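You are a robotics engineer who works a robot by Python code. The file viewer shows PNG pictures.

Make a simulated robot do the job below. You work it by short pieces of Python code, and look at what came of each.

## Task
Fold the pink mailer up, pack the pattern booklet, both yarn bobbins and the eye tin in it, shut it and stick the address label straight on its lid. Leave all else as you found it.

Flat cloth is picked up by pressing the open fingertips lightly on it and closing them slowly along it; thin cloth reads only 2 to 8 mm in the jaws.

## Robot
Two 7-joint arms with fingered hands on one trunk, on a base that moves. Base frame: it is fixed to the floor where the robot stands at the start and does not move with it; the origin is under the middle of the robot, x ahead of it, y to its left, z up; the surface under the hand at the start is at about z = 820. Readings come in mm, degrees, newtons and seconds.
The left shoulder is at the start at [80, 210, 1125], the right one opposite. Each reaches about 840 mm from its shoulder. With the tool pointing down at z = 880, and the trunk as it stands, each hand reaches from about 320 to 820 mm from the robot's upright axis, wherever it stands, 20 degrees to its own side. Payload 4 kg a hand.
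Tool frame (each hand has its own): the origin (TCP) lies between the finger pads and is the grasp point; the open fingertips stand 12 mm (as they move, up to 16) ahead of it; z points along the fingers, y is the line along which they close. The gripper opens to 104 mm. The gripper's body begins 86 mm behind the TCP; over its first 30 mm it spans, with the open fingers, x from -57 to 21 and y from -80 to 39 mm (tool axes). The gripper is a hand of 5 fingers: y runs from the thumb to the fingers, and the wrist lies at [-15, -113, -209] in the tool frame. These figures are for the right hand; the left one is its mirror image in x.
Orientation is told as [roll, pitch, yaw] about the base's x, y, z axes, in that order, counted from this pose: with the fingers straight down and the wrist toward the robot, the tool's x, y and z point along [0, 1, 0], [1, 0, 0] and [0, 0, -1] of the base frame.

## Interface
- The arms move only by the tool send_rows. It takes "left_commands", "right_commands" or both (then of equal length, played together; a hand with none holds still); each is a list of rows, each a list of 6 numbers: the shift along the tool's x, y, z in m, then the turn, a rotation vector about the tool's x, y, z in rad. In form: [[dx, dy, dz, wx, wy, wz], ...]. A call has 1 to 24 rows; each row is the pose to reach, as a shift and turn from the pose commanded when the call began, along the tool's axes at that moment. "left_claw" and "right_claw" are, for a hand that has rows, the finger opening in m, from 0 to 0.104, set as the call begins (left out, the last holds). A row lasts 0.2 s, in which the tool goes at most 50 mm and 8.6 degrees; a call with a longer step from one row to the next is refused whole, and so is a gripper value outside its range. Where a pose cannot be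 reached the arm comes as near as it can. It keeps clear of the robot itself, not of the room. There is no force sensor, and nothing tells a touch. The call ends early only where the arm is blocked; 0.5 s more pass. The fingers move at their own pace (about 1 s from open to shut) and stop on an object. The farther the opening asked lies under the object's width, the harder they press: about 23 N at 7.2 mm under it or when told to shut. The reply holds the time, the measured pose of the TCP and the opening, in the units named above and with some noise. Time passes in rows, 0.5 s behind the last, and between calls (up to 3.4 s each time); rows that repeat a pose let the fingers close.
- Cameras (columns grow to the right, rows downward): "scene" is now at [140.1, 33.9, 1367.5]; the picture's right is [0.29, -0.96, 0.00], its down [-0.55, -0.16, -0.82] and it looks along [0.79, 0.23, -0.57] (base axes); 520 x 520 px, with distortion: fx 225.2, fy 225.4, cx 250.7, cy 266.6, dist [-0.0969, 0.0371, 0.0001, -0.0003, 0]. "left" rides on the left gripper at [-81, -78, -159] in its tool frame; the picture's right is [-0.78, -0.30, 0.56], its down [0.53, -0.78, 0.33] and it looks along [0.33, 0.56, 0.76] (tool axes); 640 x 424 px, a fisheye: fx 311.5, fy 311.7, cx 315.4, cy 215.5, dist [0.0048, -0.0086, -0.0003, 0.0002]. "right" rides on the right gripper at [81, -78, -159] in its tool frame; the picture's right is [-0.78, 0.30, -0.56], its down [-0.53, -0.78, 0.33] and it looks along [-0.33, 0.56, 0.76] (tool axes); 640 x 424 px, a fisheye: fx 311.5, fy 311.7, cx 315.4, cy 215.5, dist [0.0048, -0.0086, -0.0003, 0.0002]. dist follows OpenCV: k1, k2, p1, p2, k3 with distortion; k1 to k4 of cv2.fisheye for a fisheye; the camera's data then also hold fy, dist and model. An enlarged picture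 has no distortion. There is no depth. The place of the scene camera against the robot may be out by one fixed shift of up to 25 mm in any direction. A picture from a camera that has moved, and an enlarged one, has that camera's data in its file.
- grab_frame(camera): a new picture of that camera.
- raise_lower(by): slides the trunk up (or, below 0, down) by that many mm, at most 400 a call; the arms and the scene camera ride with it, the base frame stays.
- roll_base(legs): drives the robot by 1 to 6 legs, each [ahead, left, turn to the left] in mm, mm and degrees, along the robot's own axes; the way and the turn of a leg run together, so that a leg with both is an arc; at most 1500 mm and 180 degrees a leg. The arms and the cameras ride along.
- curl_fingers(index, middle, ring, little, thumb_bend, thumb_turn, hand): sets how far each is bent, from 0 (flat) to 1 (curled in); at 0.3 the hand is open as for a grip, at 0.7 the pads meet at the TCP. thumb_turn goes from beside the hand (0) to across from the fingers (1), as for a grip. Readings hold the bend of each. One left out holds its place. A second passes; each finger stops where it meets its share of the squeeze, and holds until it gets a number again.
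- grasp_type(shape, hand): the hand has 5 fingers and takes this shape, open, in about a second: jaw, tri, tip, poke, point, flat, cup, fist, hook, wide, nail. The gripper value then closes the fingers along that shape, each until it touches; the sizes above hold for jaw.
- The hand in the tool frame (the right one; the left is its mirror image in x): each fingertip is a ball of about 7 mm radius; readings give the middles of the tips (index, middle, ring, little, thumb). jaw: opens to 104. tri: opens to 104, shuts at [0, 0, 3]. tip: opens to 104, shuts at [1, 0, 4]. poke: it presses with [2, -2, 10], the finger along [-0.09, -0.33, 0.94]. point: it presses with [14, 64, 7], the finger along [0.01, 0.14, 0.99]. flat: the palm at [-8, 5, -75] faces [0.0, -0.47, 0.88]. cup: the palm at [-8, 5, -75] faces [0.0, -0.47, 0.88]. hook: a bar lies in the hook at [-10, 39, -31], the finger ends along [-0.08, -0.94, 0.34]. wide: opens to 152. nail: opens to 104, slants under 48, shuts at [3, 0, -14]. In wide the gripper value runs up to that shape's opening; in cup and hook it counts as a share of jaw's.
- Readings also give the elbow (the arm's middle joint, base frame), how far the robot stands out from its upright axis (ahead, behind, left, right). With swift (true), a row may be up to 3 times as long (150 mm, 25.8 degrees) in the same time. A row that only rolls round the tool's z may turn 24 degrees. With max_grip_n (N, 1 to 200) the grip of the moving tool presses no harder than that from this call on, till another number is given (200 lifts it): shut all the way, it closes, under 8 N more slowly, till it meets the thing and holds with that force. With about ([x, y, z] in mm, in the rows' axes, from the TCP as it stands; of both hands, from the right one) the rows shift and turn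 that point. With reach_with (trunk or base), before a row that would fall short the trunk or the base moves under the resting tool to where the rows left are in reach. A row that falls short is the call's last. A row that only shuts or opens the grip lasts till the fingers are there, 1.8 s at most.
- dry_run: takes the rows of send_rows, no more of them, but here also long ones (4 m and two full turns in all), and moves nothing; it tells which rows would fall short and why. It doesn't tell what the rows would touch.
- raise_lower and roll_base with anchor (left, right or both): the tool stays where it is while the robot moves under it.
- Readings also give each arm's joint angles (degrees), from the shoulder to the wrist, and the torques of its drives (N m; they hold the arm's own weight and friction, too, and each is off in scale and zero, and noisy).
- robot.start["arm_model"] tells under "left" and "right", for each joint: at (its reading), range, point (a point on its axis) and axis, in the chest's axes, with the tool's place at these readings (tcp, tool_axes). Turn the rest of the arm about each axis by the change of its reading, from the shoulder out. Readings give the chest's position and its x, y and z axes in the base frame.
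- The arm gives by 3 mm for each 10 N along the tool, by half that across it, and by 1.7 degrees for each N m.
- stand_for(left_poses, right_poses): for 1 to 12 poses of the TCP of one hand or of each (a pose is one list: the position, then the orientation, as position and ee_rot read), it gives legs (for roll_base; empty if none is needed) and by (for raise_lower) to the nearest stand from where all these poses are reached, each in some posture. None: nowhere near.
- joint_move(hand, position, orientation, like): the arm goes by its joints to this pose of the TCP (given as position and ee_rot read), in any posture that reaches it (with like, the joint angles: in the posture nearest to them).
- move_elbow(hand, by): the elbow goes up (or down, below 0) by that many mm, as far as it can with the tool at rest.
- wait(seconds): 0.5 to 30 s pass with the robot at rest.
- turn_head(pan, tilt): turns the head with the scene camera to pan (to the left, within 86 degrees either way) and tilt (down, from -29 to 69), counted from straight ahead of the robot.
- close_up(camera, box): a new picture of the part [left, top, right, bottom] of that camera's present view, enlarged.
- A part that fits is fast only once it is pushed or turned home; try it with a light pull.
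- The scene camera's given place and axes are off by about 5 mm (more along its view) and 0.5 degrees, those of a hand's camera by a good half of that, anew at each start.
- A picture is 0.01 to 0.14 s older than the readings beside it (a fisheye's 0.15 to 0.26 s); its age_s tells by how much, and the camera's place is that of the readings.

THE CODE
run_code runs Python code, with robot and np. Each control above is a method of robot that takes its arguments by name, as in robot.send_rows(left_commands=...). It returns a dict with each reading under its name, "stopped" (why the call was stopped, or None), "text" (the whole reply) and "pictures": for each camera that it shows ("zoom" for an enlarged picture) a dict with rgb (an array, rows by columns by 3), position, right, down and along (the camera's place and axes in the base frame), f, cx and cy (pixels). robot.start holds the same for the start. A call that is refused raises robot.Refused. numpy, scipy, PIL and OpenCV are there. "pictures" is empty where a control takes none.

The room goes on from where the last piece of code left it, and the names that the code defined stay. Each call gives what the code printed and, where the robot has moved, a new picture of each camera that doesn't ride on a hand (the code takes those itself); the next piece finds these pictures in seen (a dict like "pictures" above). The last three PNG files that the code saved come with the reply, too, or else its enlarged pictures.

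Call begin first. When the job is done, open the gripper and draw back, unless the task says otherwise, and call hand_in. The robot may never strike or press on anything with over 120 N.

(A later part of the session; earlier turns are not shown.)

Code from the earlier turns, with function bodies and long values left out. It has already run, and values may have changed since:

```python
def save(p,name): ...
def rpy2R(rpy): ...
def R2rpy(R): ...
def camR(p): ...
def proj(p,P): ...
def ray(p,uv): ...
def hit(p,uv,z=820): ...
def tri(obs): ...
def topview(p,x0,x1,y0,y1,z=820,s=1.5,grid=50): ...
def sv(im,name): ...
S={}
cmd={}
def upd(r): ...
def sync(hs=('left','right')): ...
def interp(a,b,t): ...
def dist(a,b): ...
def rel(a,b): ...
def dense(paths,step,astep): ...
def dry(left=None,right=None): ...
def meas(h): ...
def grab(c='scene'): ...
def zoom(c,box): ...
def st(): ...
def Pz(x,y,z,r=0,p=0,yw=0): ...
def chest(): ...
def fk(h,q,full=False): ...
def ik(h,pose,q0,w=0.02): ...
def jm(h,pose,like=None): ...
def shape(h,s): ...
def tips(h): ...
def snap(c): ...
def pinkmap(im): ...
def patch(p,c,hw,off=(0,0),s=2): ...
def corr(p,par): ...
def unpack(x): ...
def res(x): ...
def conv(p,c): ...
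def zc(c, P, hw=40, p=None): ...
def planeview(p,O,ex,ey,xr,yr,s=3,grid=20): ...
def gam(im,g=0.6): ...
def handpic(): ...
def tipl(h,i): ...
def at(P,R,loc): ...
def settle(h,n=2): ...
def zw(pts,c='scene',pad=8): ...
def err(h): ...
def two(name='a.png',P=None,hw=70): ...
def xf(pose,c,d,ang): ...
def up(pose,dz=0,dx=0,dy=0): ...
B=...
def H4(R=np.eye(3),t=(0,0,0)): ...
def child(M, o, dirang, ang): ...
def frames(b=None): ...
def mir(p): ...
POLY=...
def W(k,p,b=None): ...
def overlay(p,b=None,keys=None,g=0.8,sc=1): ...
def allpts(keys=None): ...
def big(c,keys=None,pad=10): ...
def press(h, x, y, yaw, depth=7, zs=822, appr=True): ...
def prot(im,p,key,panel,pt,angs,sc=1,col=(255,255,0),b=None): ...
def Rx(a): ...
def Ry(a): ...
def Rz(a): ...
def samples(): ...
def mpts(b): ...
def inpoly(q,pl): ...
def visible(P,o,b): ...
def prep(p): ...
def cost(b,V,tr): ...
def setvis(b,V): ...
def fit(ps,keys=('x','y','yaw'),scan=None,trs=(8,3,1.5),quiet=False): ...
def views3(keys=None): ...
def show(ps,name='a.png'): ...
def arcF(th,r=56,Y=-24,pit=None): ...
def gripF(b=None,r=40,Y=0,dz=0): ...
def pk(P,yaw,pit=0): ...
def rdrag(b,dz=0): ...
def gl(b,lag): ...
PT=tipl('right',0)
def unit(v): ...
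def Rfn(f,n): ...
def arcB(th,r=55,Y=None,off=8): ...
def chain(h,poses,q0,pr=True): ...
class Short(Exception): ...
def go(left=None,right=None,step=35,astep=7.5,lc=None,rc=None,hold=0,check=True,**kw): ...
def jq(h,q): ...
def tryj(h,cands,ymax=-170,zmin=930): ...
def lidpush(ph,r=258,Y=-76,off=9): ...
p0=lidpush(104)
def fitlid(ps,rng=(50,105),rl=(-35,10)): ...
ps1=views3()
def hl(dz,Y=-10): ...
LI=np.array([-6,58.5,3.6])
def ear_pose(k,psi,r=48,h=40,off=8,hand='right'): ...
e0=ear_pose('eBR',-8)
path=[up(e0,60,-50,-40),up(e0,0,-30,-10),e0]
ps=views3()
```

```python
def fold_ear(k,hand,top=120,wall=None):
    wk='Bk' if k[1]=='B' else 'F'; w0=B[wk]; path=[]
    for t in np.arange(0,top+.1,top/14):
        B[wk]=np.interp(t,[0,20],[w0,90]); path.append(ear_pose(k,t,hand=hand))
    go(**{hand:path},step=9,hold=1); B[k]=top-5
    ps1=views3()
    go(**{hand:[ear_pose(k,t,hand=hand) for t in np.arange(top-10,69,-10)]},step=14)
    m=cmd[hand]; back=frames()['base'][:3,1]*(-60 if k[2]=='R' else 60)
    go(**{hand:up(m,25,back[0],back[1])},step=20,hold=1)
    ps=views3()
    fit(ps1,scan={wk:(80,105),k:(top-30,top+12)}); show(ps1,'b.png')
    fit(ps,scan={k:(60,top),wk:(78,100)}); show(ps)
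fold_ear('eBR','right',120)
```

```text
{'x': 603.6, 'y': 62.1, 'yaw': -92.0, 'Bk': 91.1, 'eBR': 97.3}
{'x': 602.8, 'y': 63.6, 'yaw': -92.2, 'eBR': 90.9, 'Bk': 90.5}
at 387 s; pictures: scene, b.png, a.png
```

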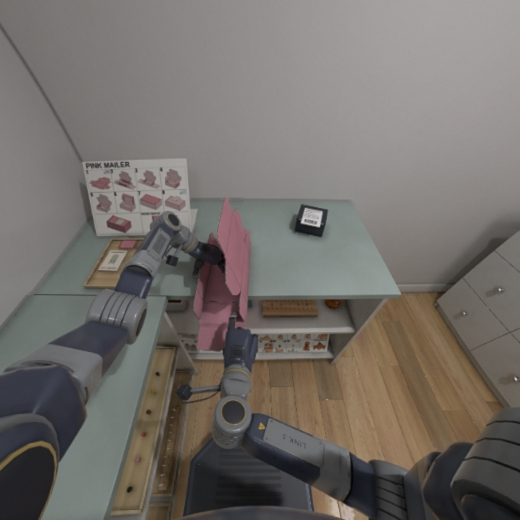

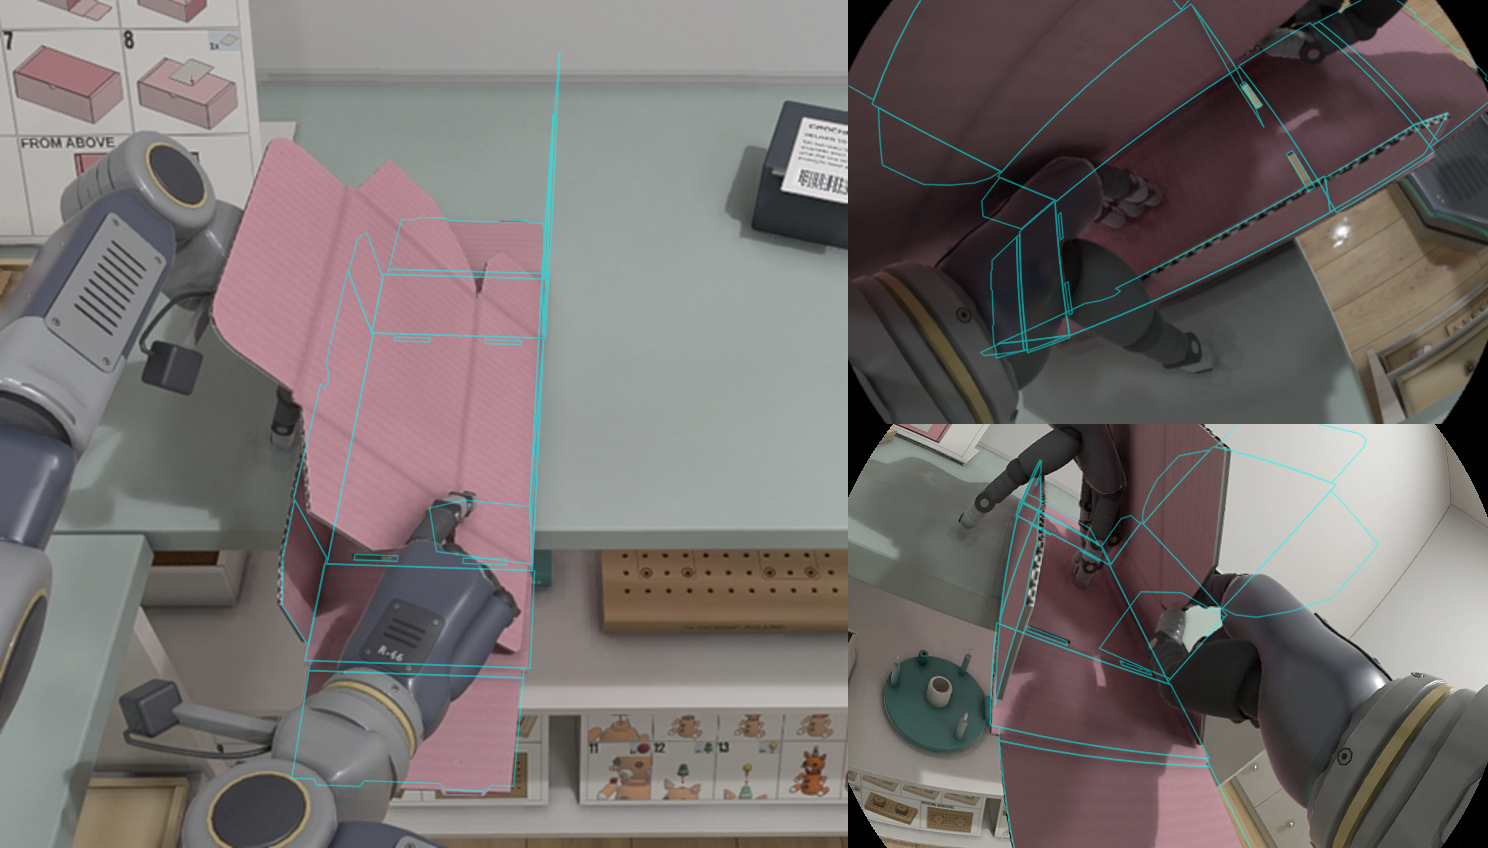

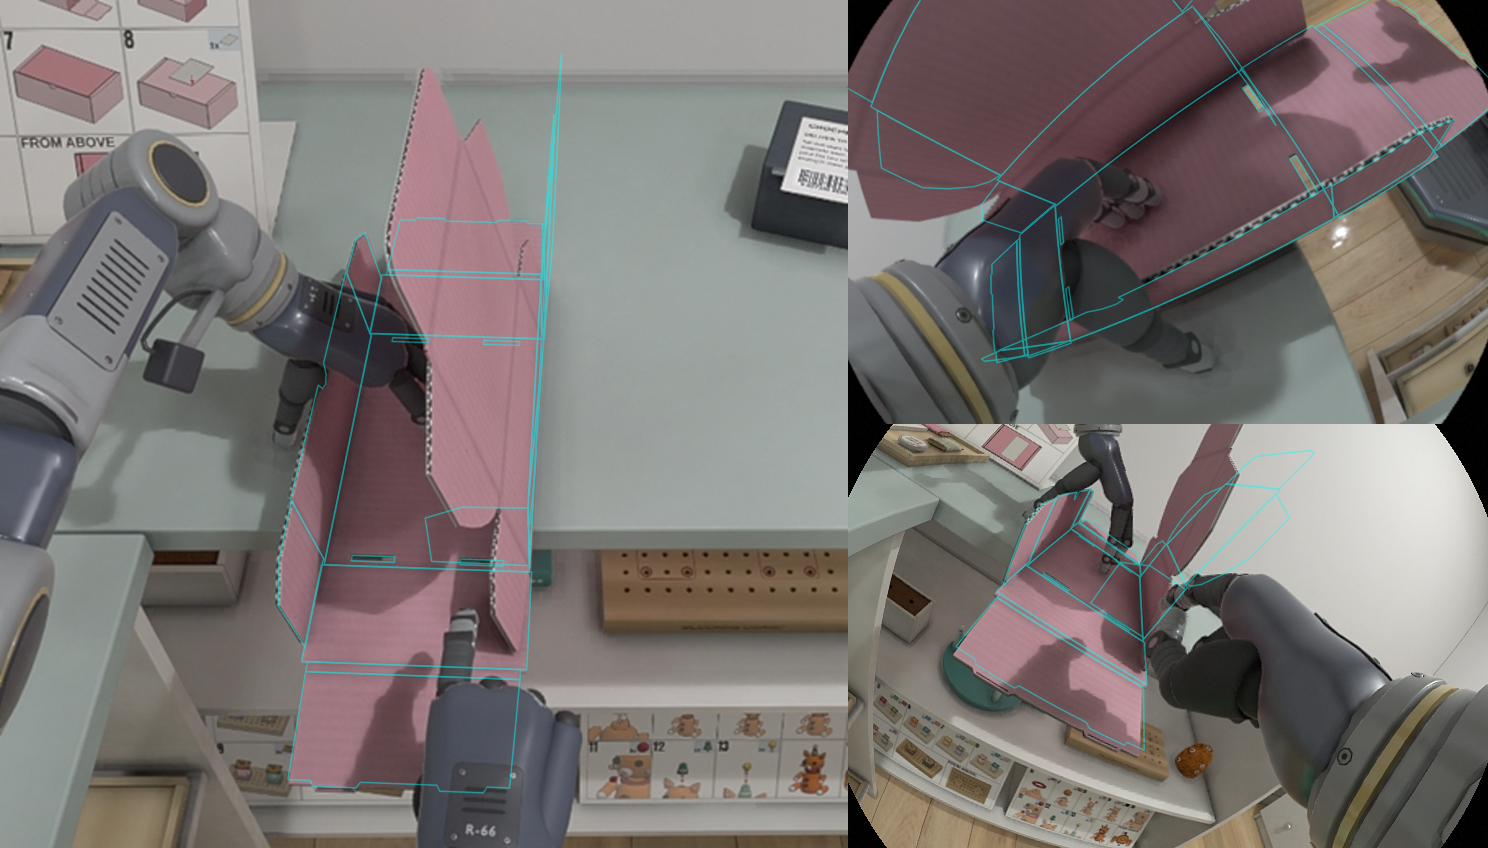

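```python
B.update(Bk=103,lid=0,eBR=10)
ps=views3(); fit(ps,scan={'Bk':(92,115),'eBR':(-5,40),'lid':(-8,10),'F':(72,92)})
def wallback(w,r=35,h=58):
    b={**B,'Bk':w}; P=W('eBR',(r,h,9),b)
    f=Rz(B['yaw'])@np.array([np.sin(np.radians(25))*np.cos(0.5),np.cos(np.radians(25))*np.cos(0.5),-np.sin(0.5)])
    return at(P,Rfn(f,(0,0,1)),PT)
go(right=[wallback(B['Bk']+8)],step=15)
go(right=[wallback(w) for w in np.arange(B['Bk'],73,-4)],step=5,hold=1)
ps1=views3()
go(right=[wallback(100),up(wallback(105),10,-60)],step=12,hold=1)
ps=views3()
fit(ps1,scan={'Bk':(65,95),'eBR':(-15,20)}); show(ps1,'b.png')
fit(ps,scan={'Bk':(75,105),'eBR':(-15,20)}); show(ps)
```

```text
{'x': 603.0, 'y': 63.7, 'yaw': -92.2, 'Bk': 104.7, 'eBR': 3.3, 'lid': 1.4, 'F': 81.0}
{'x': 603.2, 'y': 62.8, 'yaw': -92.2, 'Bk': 84.5, 'eBR': -2.4}
{'x': 603.5, 'y': 63.4, 'yaw': -92.2, 'Bk': 94.0, 'eBR': -0.2}
at 402 s; pictures: scene, b.png, a.png
```

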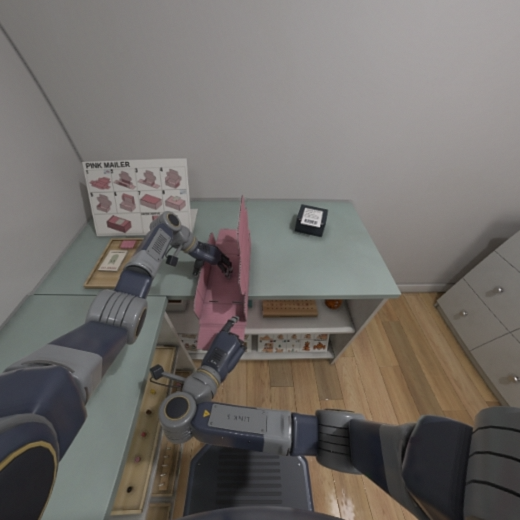

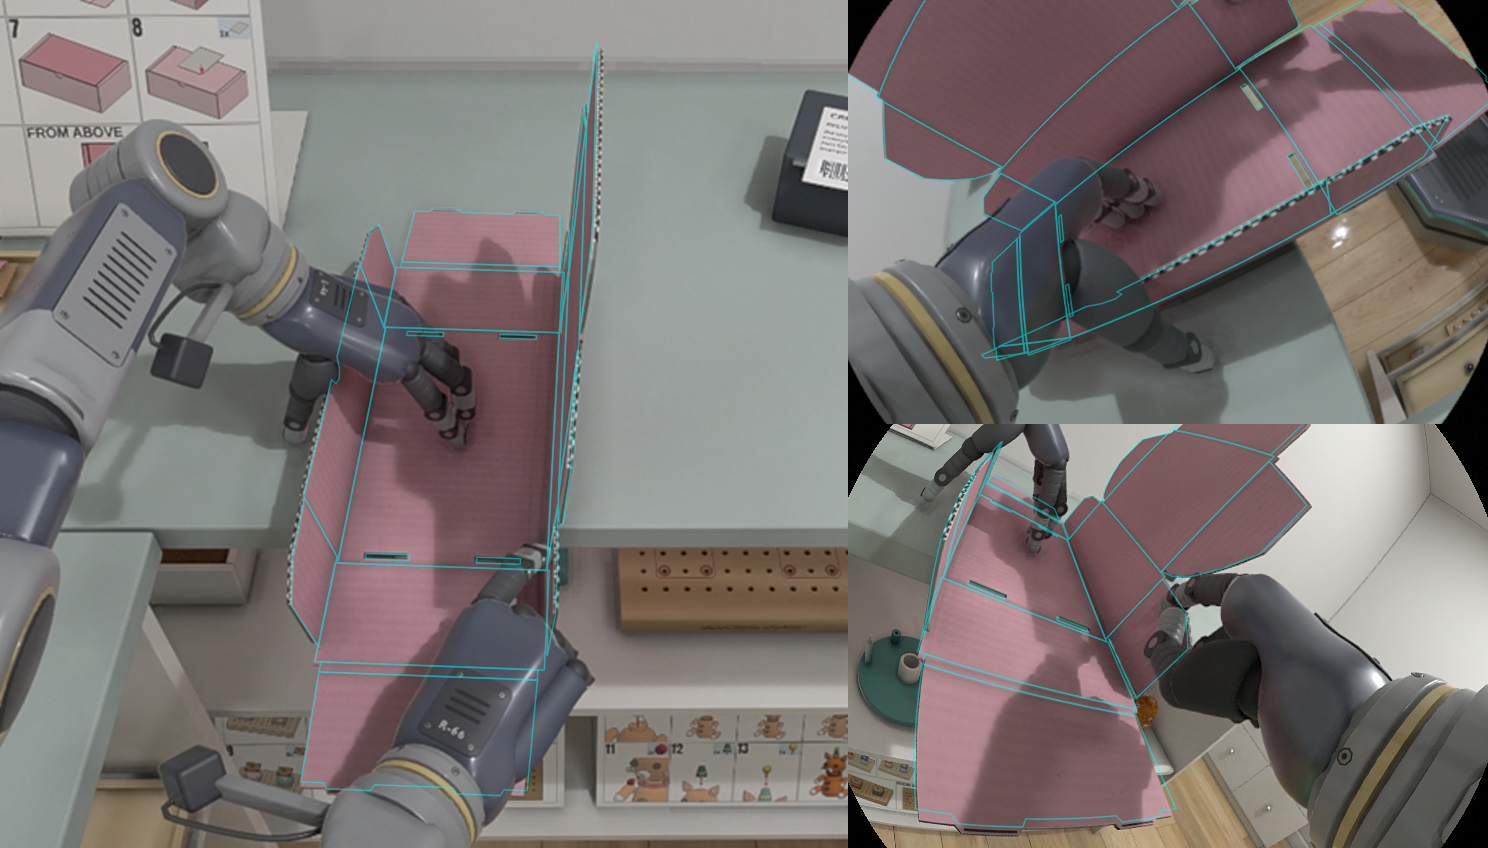

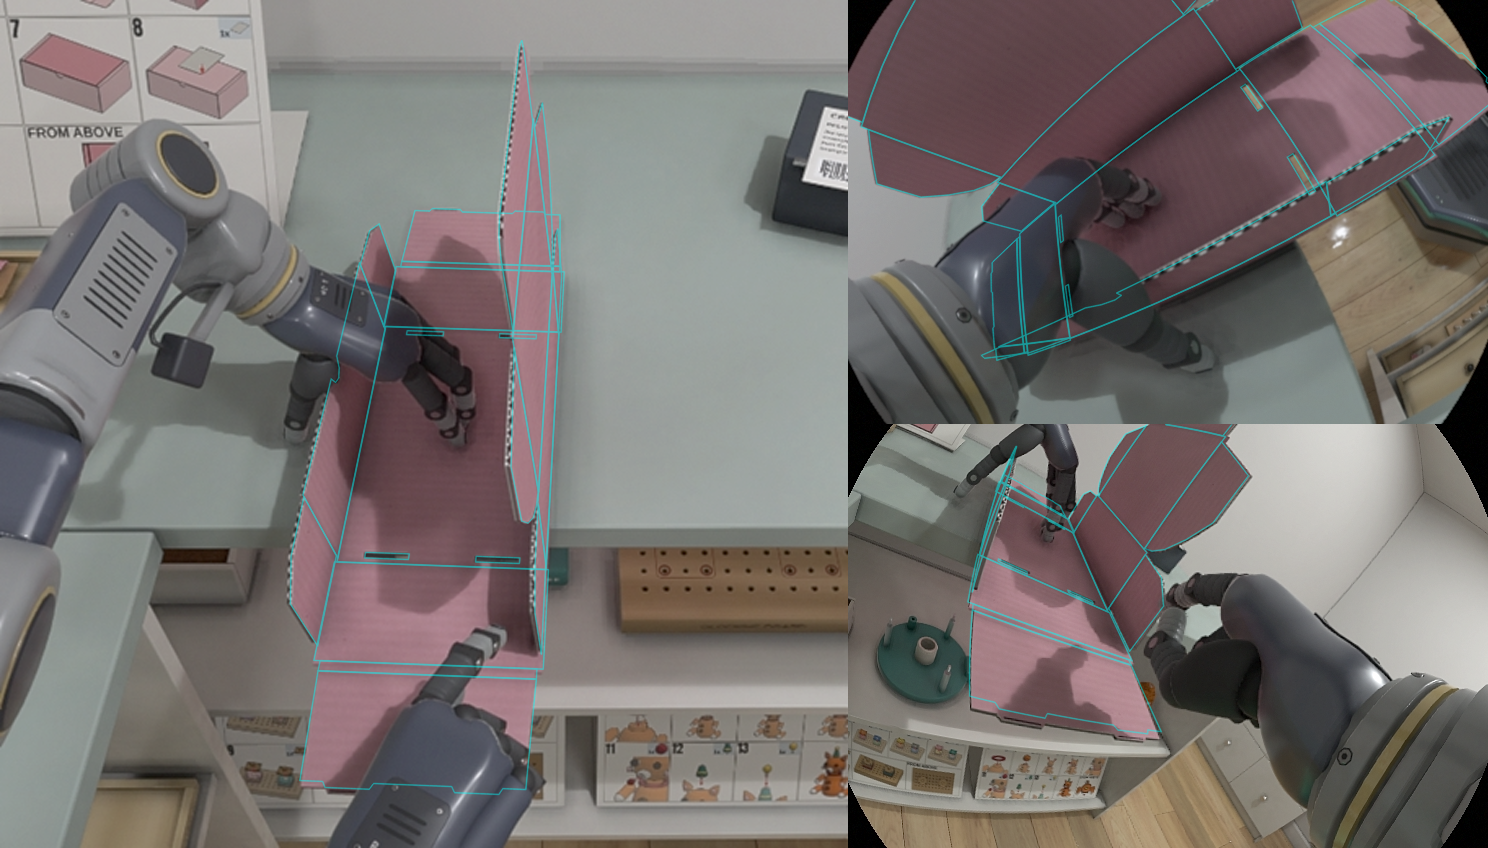

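```python
go(right=up(cmd['right'],20,-20,-150))
def hin(X,Y,dz,hand='left',pit=1.5,az=0):
    return (W('base',(X,Y,1+12+dz)),Rz(B['yaw']+az)@rpy2R([0,pit,0]))
go(left=up(meas('left'),-2),step=8); go(left=up(cmd['left'],95),step=15)
go(left=hin(-14,-22,95),lc=50,step=15,hold=2); print(S['left_fingertips'])
go(left=[hin(-6,-22,60),hin(-6,-22,6),hin(13,-22,4)],step=10,hold=1)
go(left=hin(13,-22,-13),step=5,hold=1); st(); print(np.round(tips('left'),1))
ps=views3(); fit(ps,scan={'Bk':(80,100),'F':(72,92)}); show(ps)
```

```text
[[-5.5, 31.4, 4.3], [11.3, 32.0, 4.8], [27.2, 32.8, -0.5], [41.9, 35.2, -12.0], [-0.1, -32.6, 2.0]]
left [582.3  50.3 834.7] [  0.2   0.2 -92.2] w 49.6 jaw err [ 1.3 -1.  13.7] 1.3 q [3, 58, -24, 27, 58, -81, -89] elb [ 309.  214. 1059.]
right [ 326.7 -114.7  873. ] [ -0.1 -34.4 -27. ] w 0.1 point err [ 0.2 -0.2  0.6] 0.2 q [-33, -17, -28, 106, -79, -87, 87] elb [ -21. -288.  950.]
[[575.   20.3 831.1]
 [591.8  18.5 831.6]
 [608.2  16.4 835.2]
 [622.7  13.4 846.7]
 [583.4  82.8 832.8]]
{'x': 601.1, 'y': 55.2, 'yaw': -90.2, 'Bk': 92.5, 'F': 82.5}
at 415 s; pictures: scene, a.png
```

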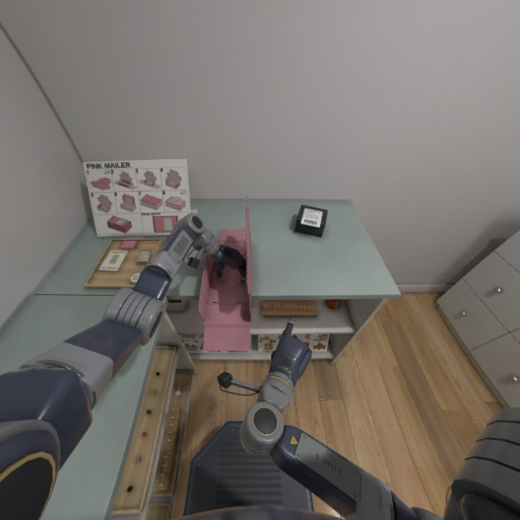

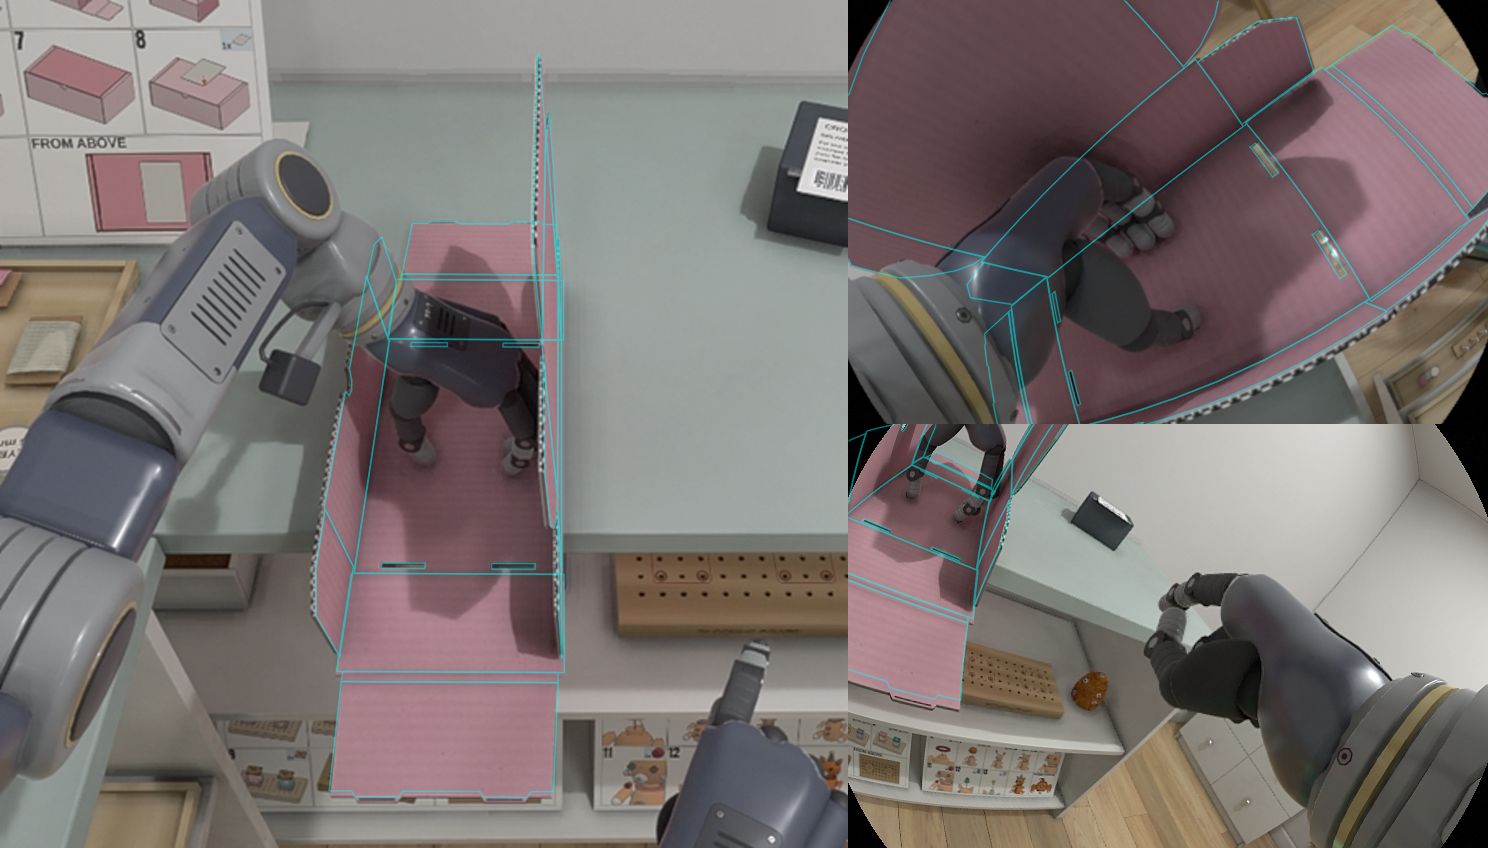

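```python
def ear_pose(k,psi,r=55,h=22,off=8,hand='right',sl=45):
    b={**B,k:psi}; sg=1 if POLY[k][0][1]>0 else -1
    P=W(k,(r,sg*h,-off),b)
    az=np.interp(psi,[0,130],[-22,25] if k[1]=='B' else [15,-20]); sy=1 if k[2]=='R' else -1
    a=np.radians(az); s_=np.radians(sl)
    f=Rz(B['yaw'])@np.array([np.sin(a)*np.cos(s_),sy*np.cos(a)*np.cos(s_),-np.sin(s_)])
    return at(P,Rfn(f,(0,0,1)),PT if hand=='right' else PT*[-1,1,1])
B['eBR']=0
e0=ear_pose('eBR',-8)
go(right=[up(e0,20,-40,-30),e0],step=25,hold=1); print(tips('right')[0],W('eBR',(55,22,-8),{**B,'eBR':-8}))
go(right=[ear_pose('eBR',t) for t in np.arange(0,61,6)],step=7,hold=1); st(); print(tips('right')[0],W('eBR',(55,22,-8),{**B,'eBR':60}))
B['eBR']=55
ps=views3(); fit(ps,scan={'Bk':(85,110),'eBR':(10,75)}); show(ps)
```

```text
[439.86380494 -28.56114603 846.55912599] [437.22363594 -30.22445221 843.66823393]
left [583.2  47.4 833.8] [  0.4   0.  -92.1] w 47.5 jaw err [ 2.2 -3.8 12.8] 1.6 q [2, 58, -24, 27, 58, -80, -89] elb [ 306.  213. 1058.]
right [399.9  15.2 824.5] [  0.1 -18.2   0. ] w 0.1 point err [ 0.5 -1.1 -0.2] 0.1 q [-54, 1, 0, 96, -46, -65, 62] elb [  47. -236.  932.]
[459.55663455  29.39164636 844.13817667] [456.31920924  28.8700857  841.04618592]
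{'x': 600.6, 'y': 56.1, 'yaw': -89.8, 'Bk': 90.2, 'eBR': 65.1}
at 423 s; pictures: scene, a.png
```

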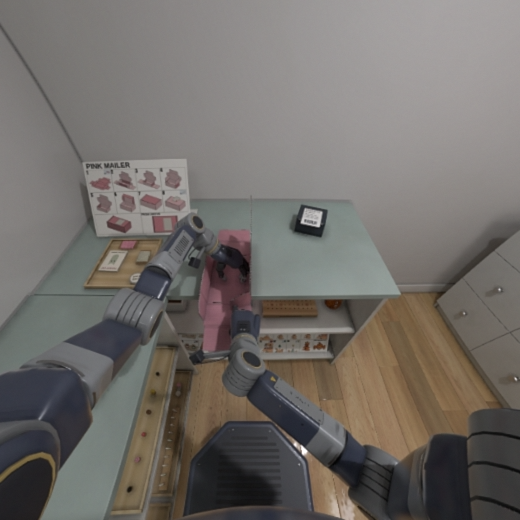

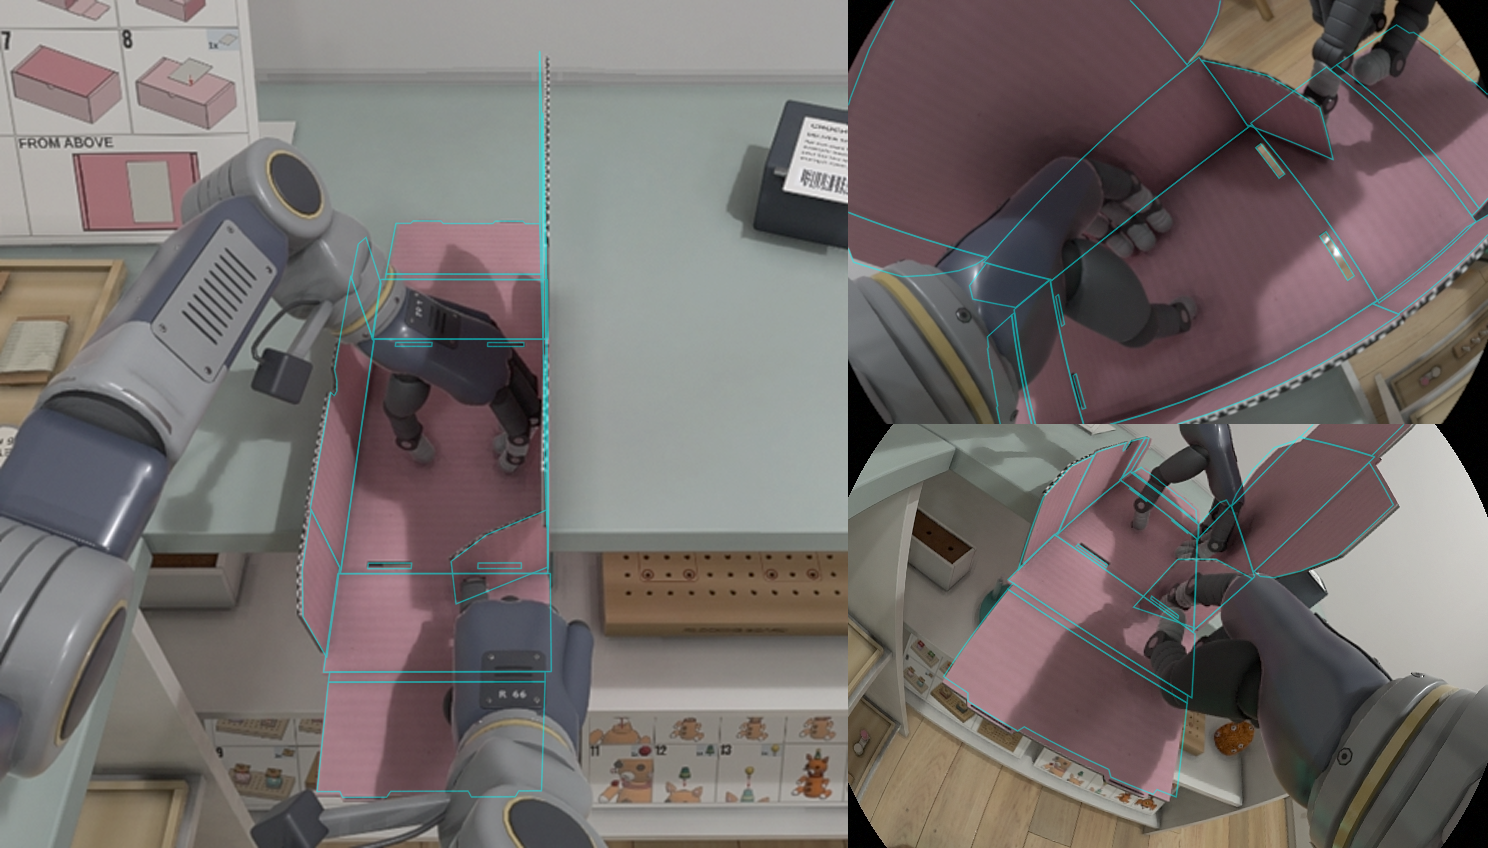

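```python
def ear_finish(k,hand,frm,top):
    wk='Bk' if k[1]=='B' else 'F'
    go(**{hand:[ear_pose(k,t,hand=hand) for t in np.linspace(frm,top,int((top-frm)/6)+2)[1:]]},step=8,hold=1); B[k]=top
    ps1=views3()
    go(**{hand:[ear_pose(k,t,hand=hand) for t in np.arange(top-10,55,-10)]},step=14)
    m=cmd[hand]; back=frames()['base'][:3,1]*(-45 if k[2]=='R' else 45)
    go(**{hand:up(m,12,back[0],back[1])},step=20,hold=1)
    ps=views3()
    fit(ps1,scan={wk:(76,105),k:(top-40,top+16)}); show(ps1,'b.png')
    fit(ps,scan={k:(40,top),wk:(76,100)}); show(ps)
ear_finish('eBR','right',60,113)
```

```text
{'x': 599.3, 'y': 54.3, 'yaw': -90.6, 'Bk': 90.3, 'eBR': 119.5}
{'x': 600.8, 'y': 55.4, 'yaw': -90.1, 'eBR': 73.9, 'Bk': 89.4}
at 427 s; pictures: scene, b.png, a.png
```

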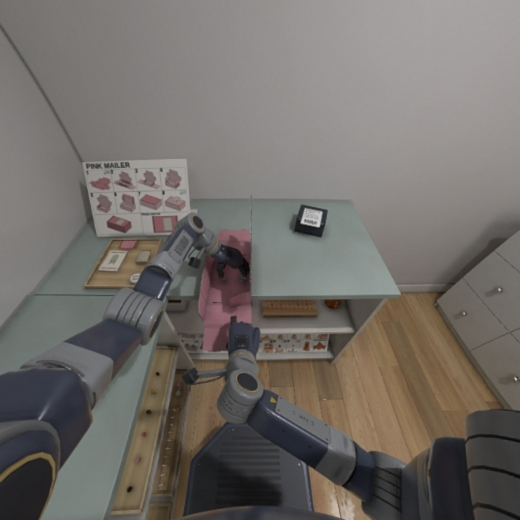

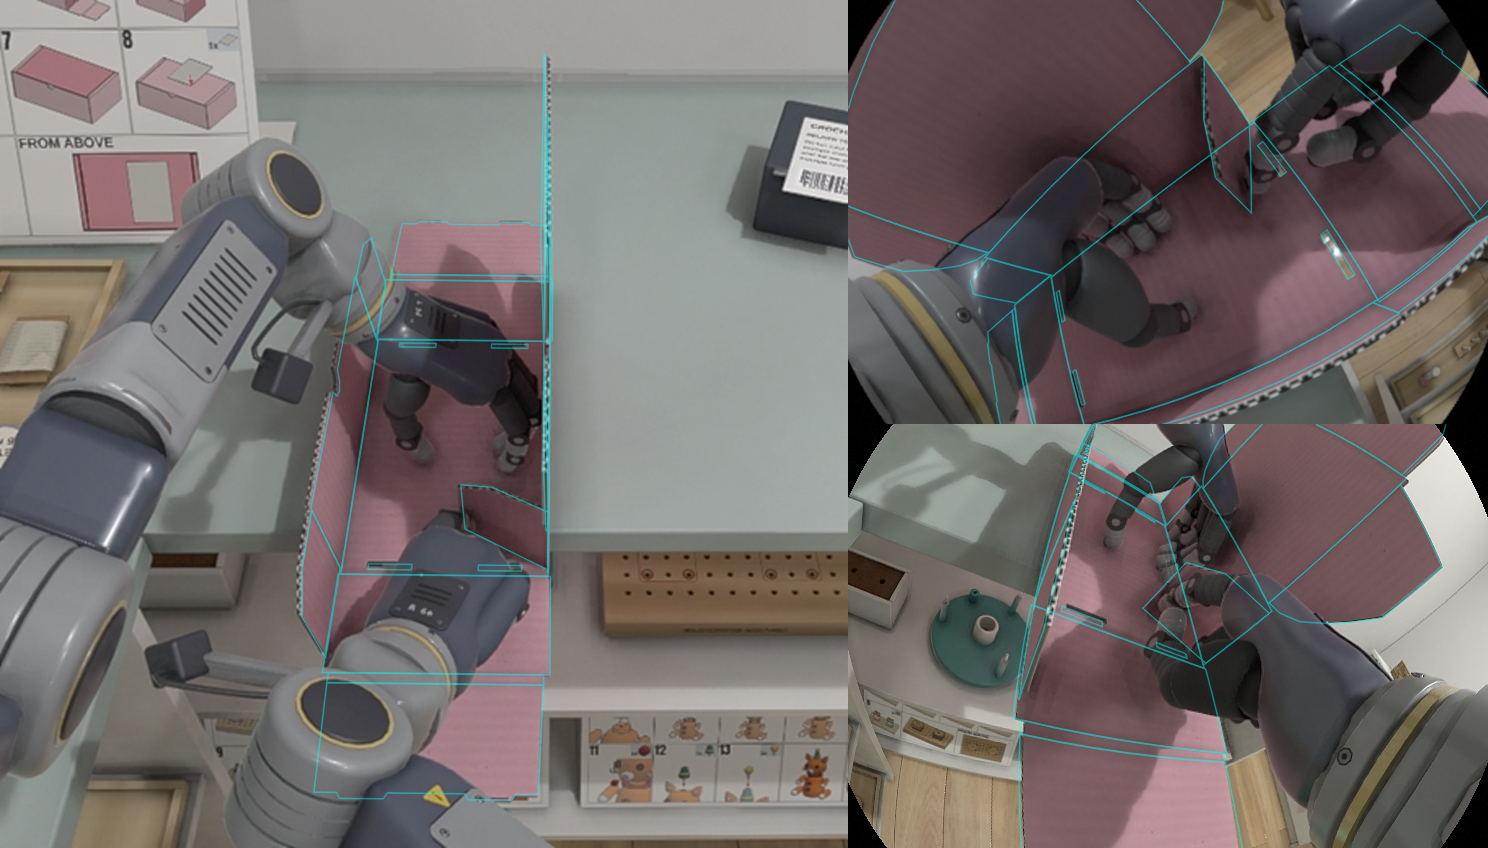

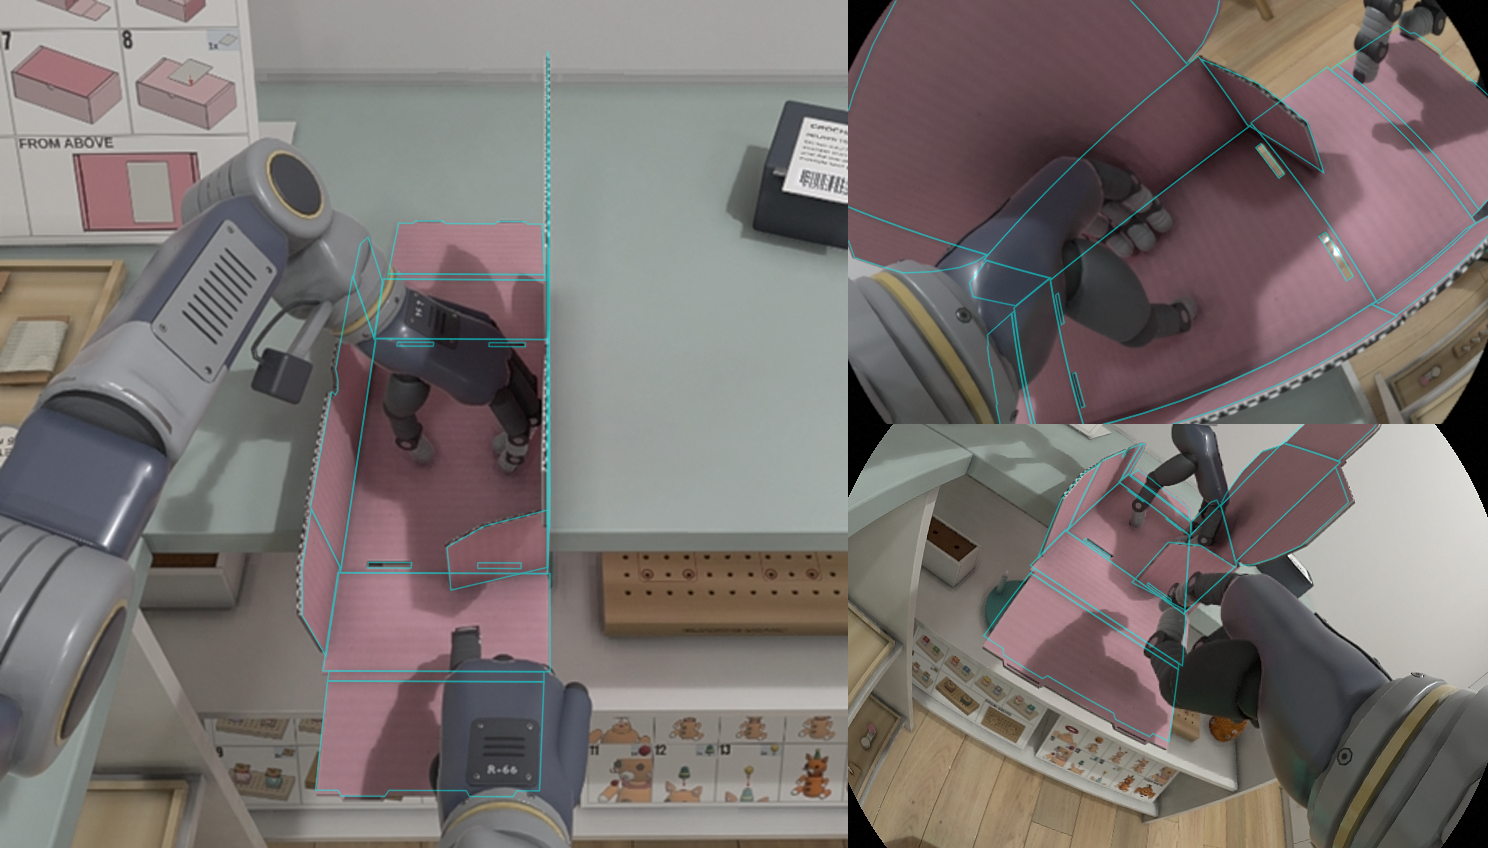

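```python
go(right=ear_pose('eBR',60),step=20)
ear_finish('eBR','right',60,131)
```

```text
{'x': 600.5, 'y': 55.3, 'yaw': -90.2, 'Bk': 90.3, 'eBR': 134.8}
{'x': 601.1, 'y': 54.9, 'yaw': -90.3, 'eBR': 87.9, 'Bk': 90.1}
at 434 s; pictures: scene, b.png, a.png
```

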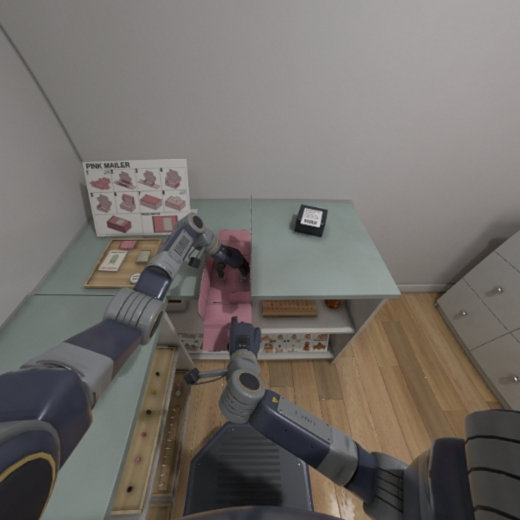

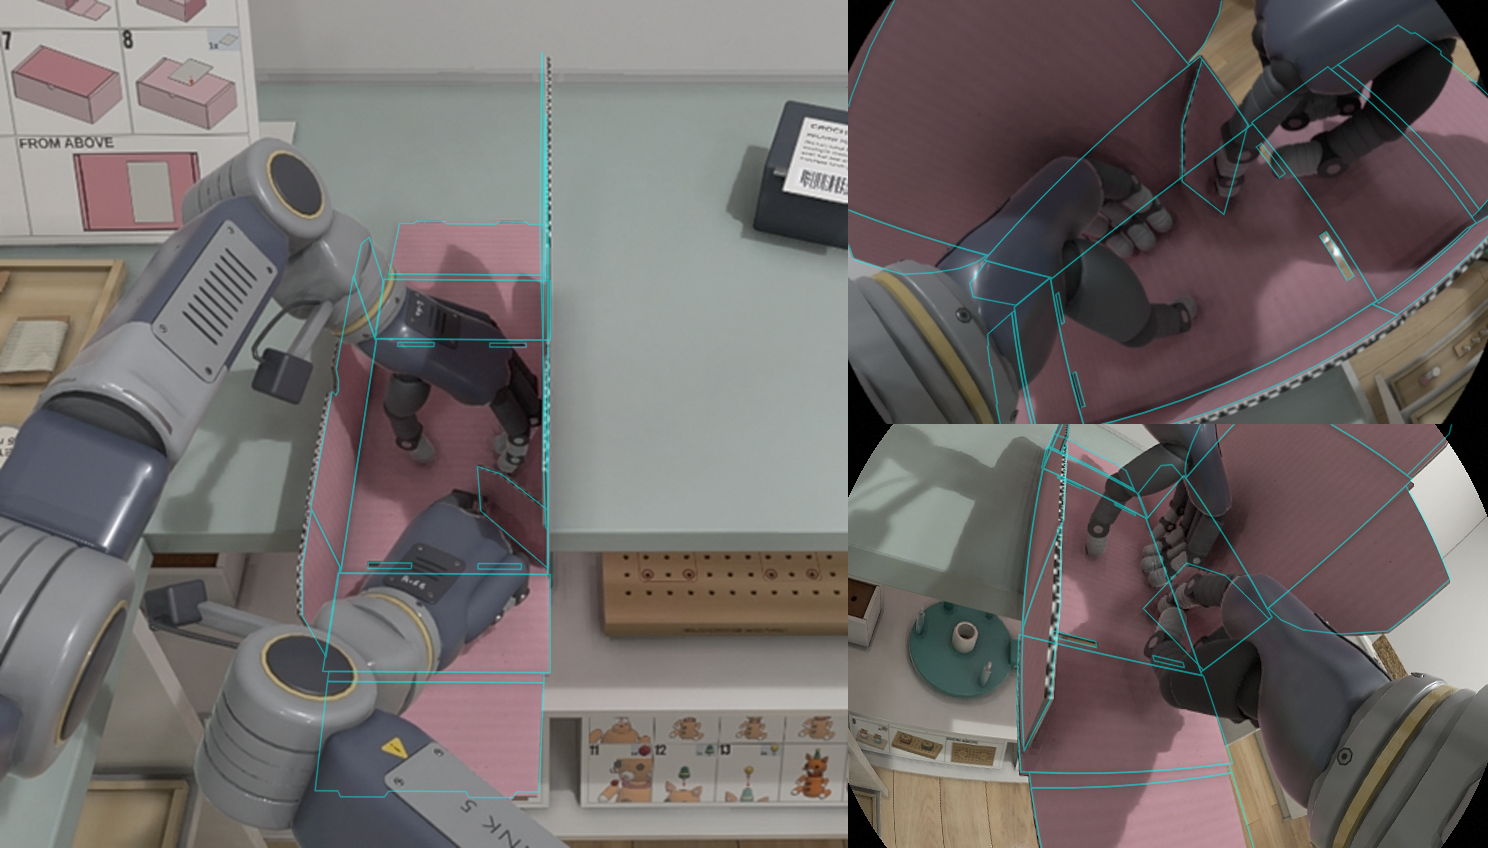

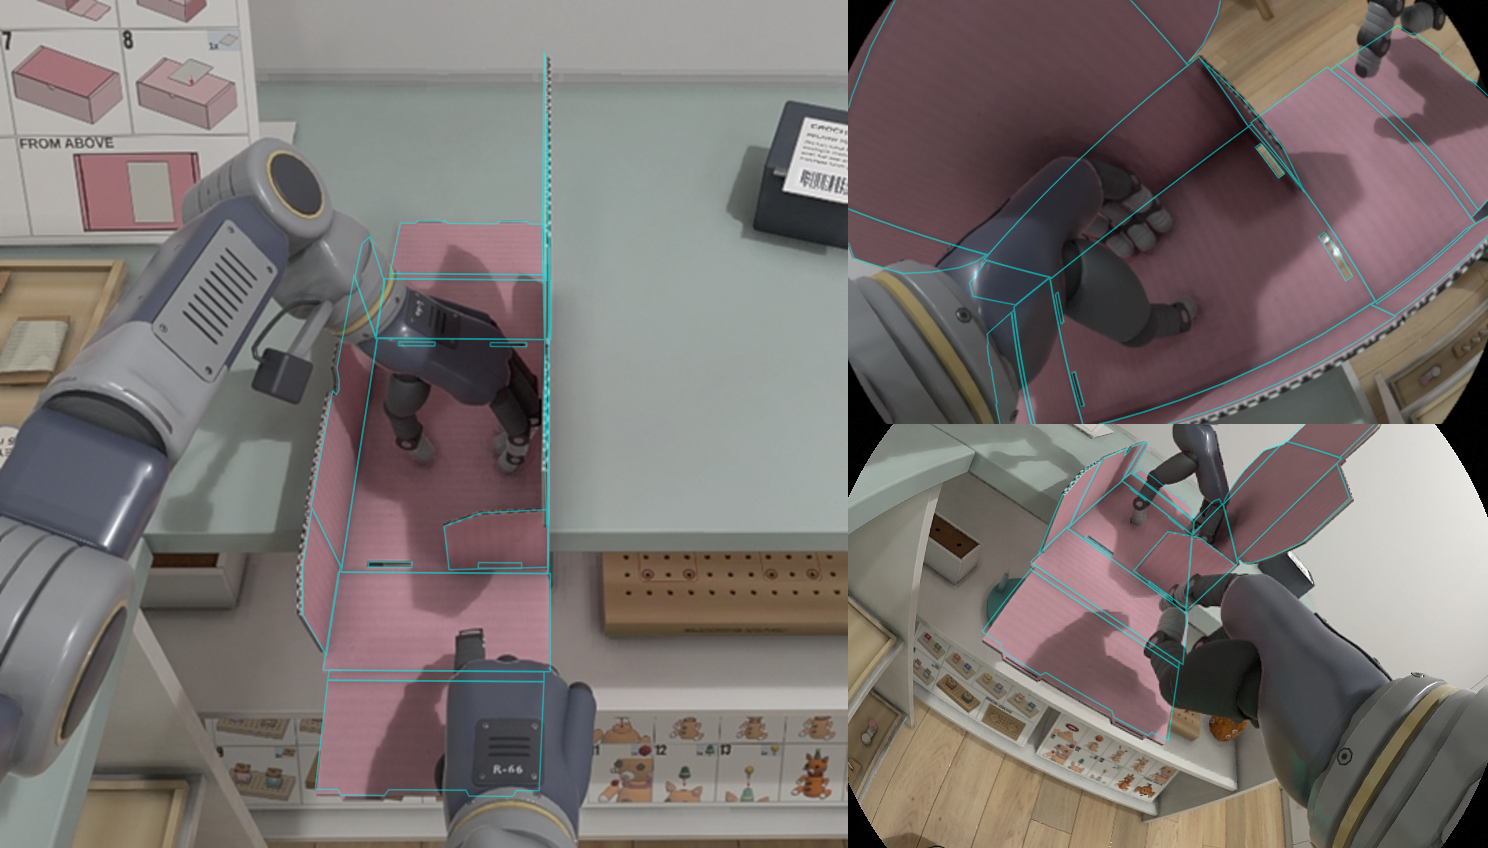

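```python
def ear_pose(k,psi,r=55,h=22,off=8,hand='right',sl=45):
    b={**B,k:psi}; sg=1 if POLY[k][0][1]>0 else -1
    P=W(k,(r,sg*h,-off),b)
    az=np.interp(psi,[0,130],[-22,25] if k[1]=='B' else [18,-8]); sy=1 if k[2]=='R' else -1
    a=np.radians(az); s_=np.radians(sl)
    f=Rz(B['yaw'])@np.array([np.sin(a)*np.cos(s_),sy*np.cos(a)*np.cos(s_),-np.sin(s_)])
    return at(P,Rfn(f,(0,0,1)),PT if hand=='right' else PT*[-1,1,1])
go(left=up(meas('left'),-2),step=8); go(left=up(cmd['left'],7),step=8)
go(left=hin(-18,-20,5),step=8,hold=1); go(left=hin(-18,-20,-13),step=5,hold=1); print(err('left'))
ps=views3(); fit(ps,scan={'Bk':(84,100),'F':(72,95),'eBR':(80,100)})
e0=ear_pose('eFR',-8,r=57)
pth=[up(cmd['right'],0,-25),up(e0,10,-45),e0]; print(dry(right=pth+[ear_pose('eFR',t) for t in (40,90,131)]))
go(right=pth,step=25,hold=1); print(tips('right')[0],W('eFR',(57,-22,-8),{**B,'eFR':-8}))
w0=B['F']; path=[]
for t in np.arange(0,61,6):
    B['F']=np.interp(t,[0,12],[w0,90]); path.append(ear_pose('eFR',t,r=57))
go(right=path,step=7,hold=1); st()
B['eFR']=55
ps=views3(); fit(ps,scan={'F':(80,110),'eFR':(0,85)}); show(ps)
```

```text
[-0.07799398 -1.28662061 14.        ]
{'x': 600.9, 'y': 55.0, 'yaw': -89.9, 'Bk': 90.0, 'F': 82.9, 'eBR': 90.3}
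every row is in reach
right fingertips at the last pose, as now bent (base frame): [[506.0, 157.0, 852.0], [432.0, 110.0, 884.0], [432.0, 94.0, 889.0], [434.0, 83.0, 893.0], [467.0, 149.0, 868.0]]
[436.83270106 147.46182715 843.55231323] [435.14212072 144.43913433 840.86773508]
left [582.1  72.2 833.9] [  0.6   0.3 -90.4] w 48.1 jaw err [ 0.9 -0.8 12.9] 1.3 q [5, 57, -24, 30, 56, -82, -89] elb [ 300.  224. 1055.]
right [398.8  74.1 827.3] [ -0.3 -18.1  -6. ] w 96.1 point err [ 1.5 -0.   0.7] 0.4 q [-54, 13, -9, 83, -50, -77, 72] elb [  90. -184.  941.]
{'x': 600.4, 'y': 55.2, 'yaw': -89.9, 'F': 86.0, 'eFR': 66.4}
at 445 s; pictures: scene, a.png
```

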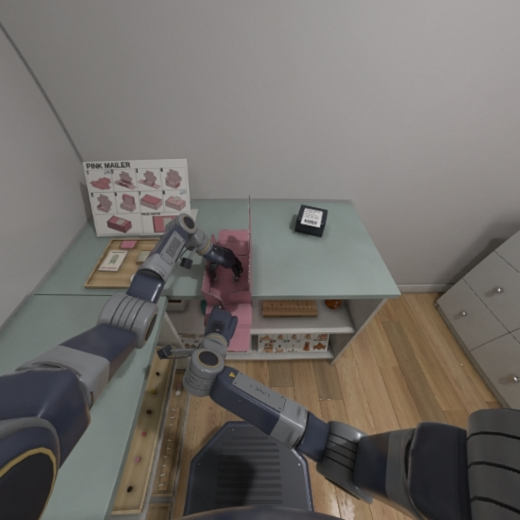

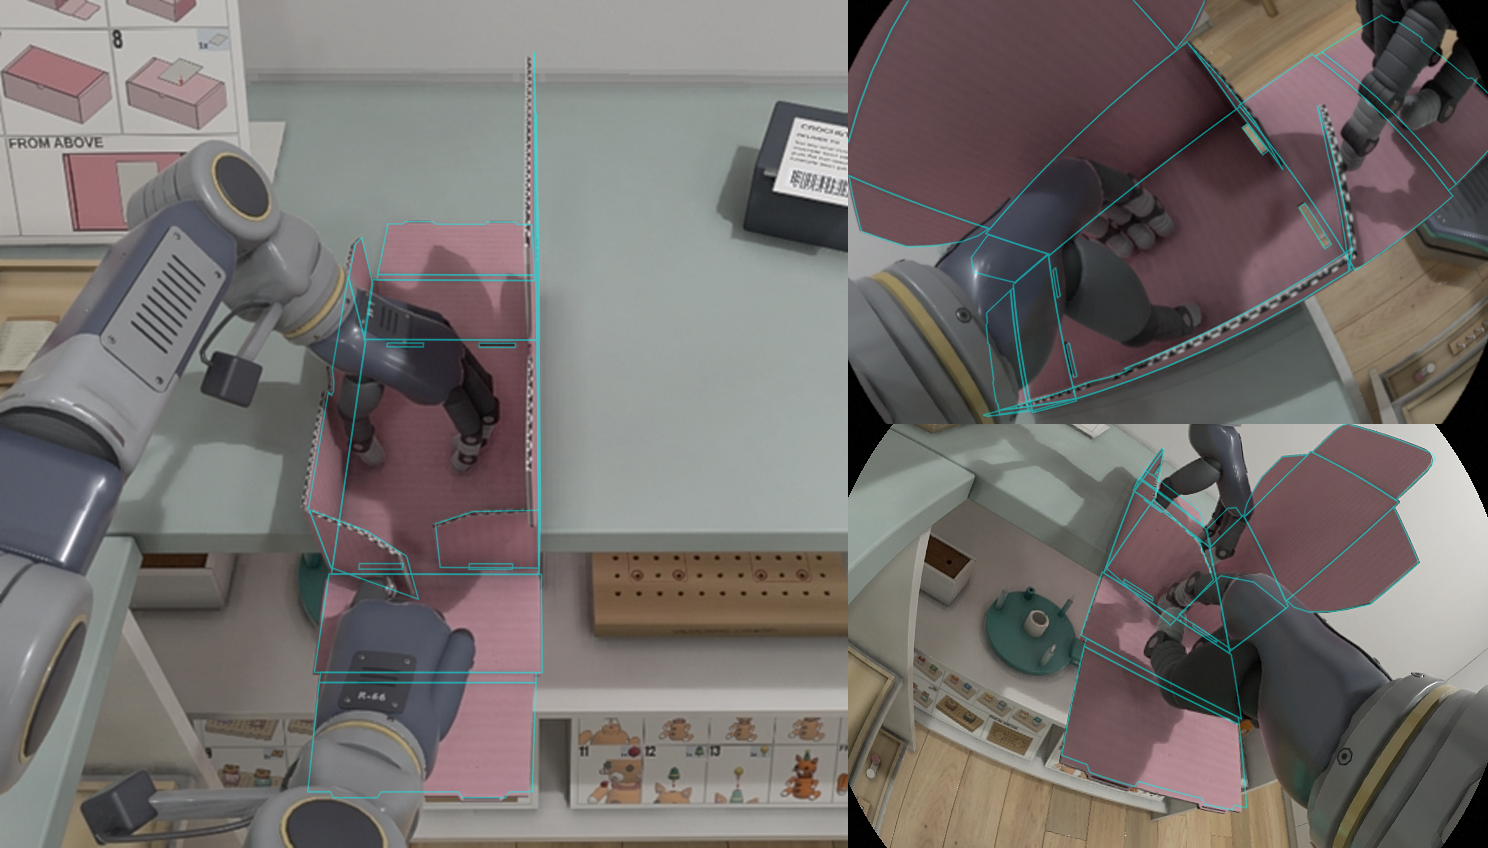

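```python
ear_finish('eFR','right',60,130)
fit(views3(),scan={'eBR':(70,120)})
```

```text
{'x': 602.7, 'y': 55.3, 'yaw': -89.8, 'F': 81.0, 'eFR': 134.9}
{'x': 603.5, 'y': 55.8, 'yaw': -89.9, 'eFR': 90.3, 'F': 80.1}
{'x': 603.6, 'y': 55.6, 'yaw': -89.9, 'eBR': 90.3}
at 452 s; pictures: scene, b.png, a.png
```

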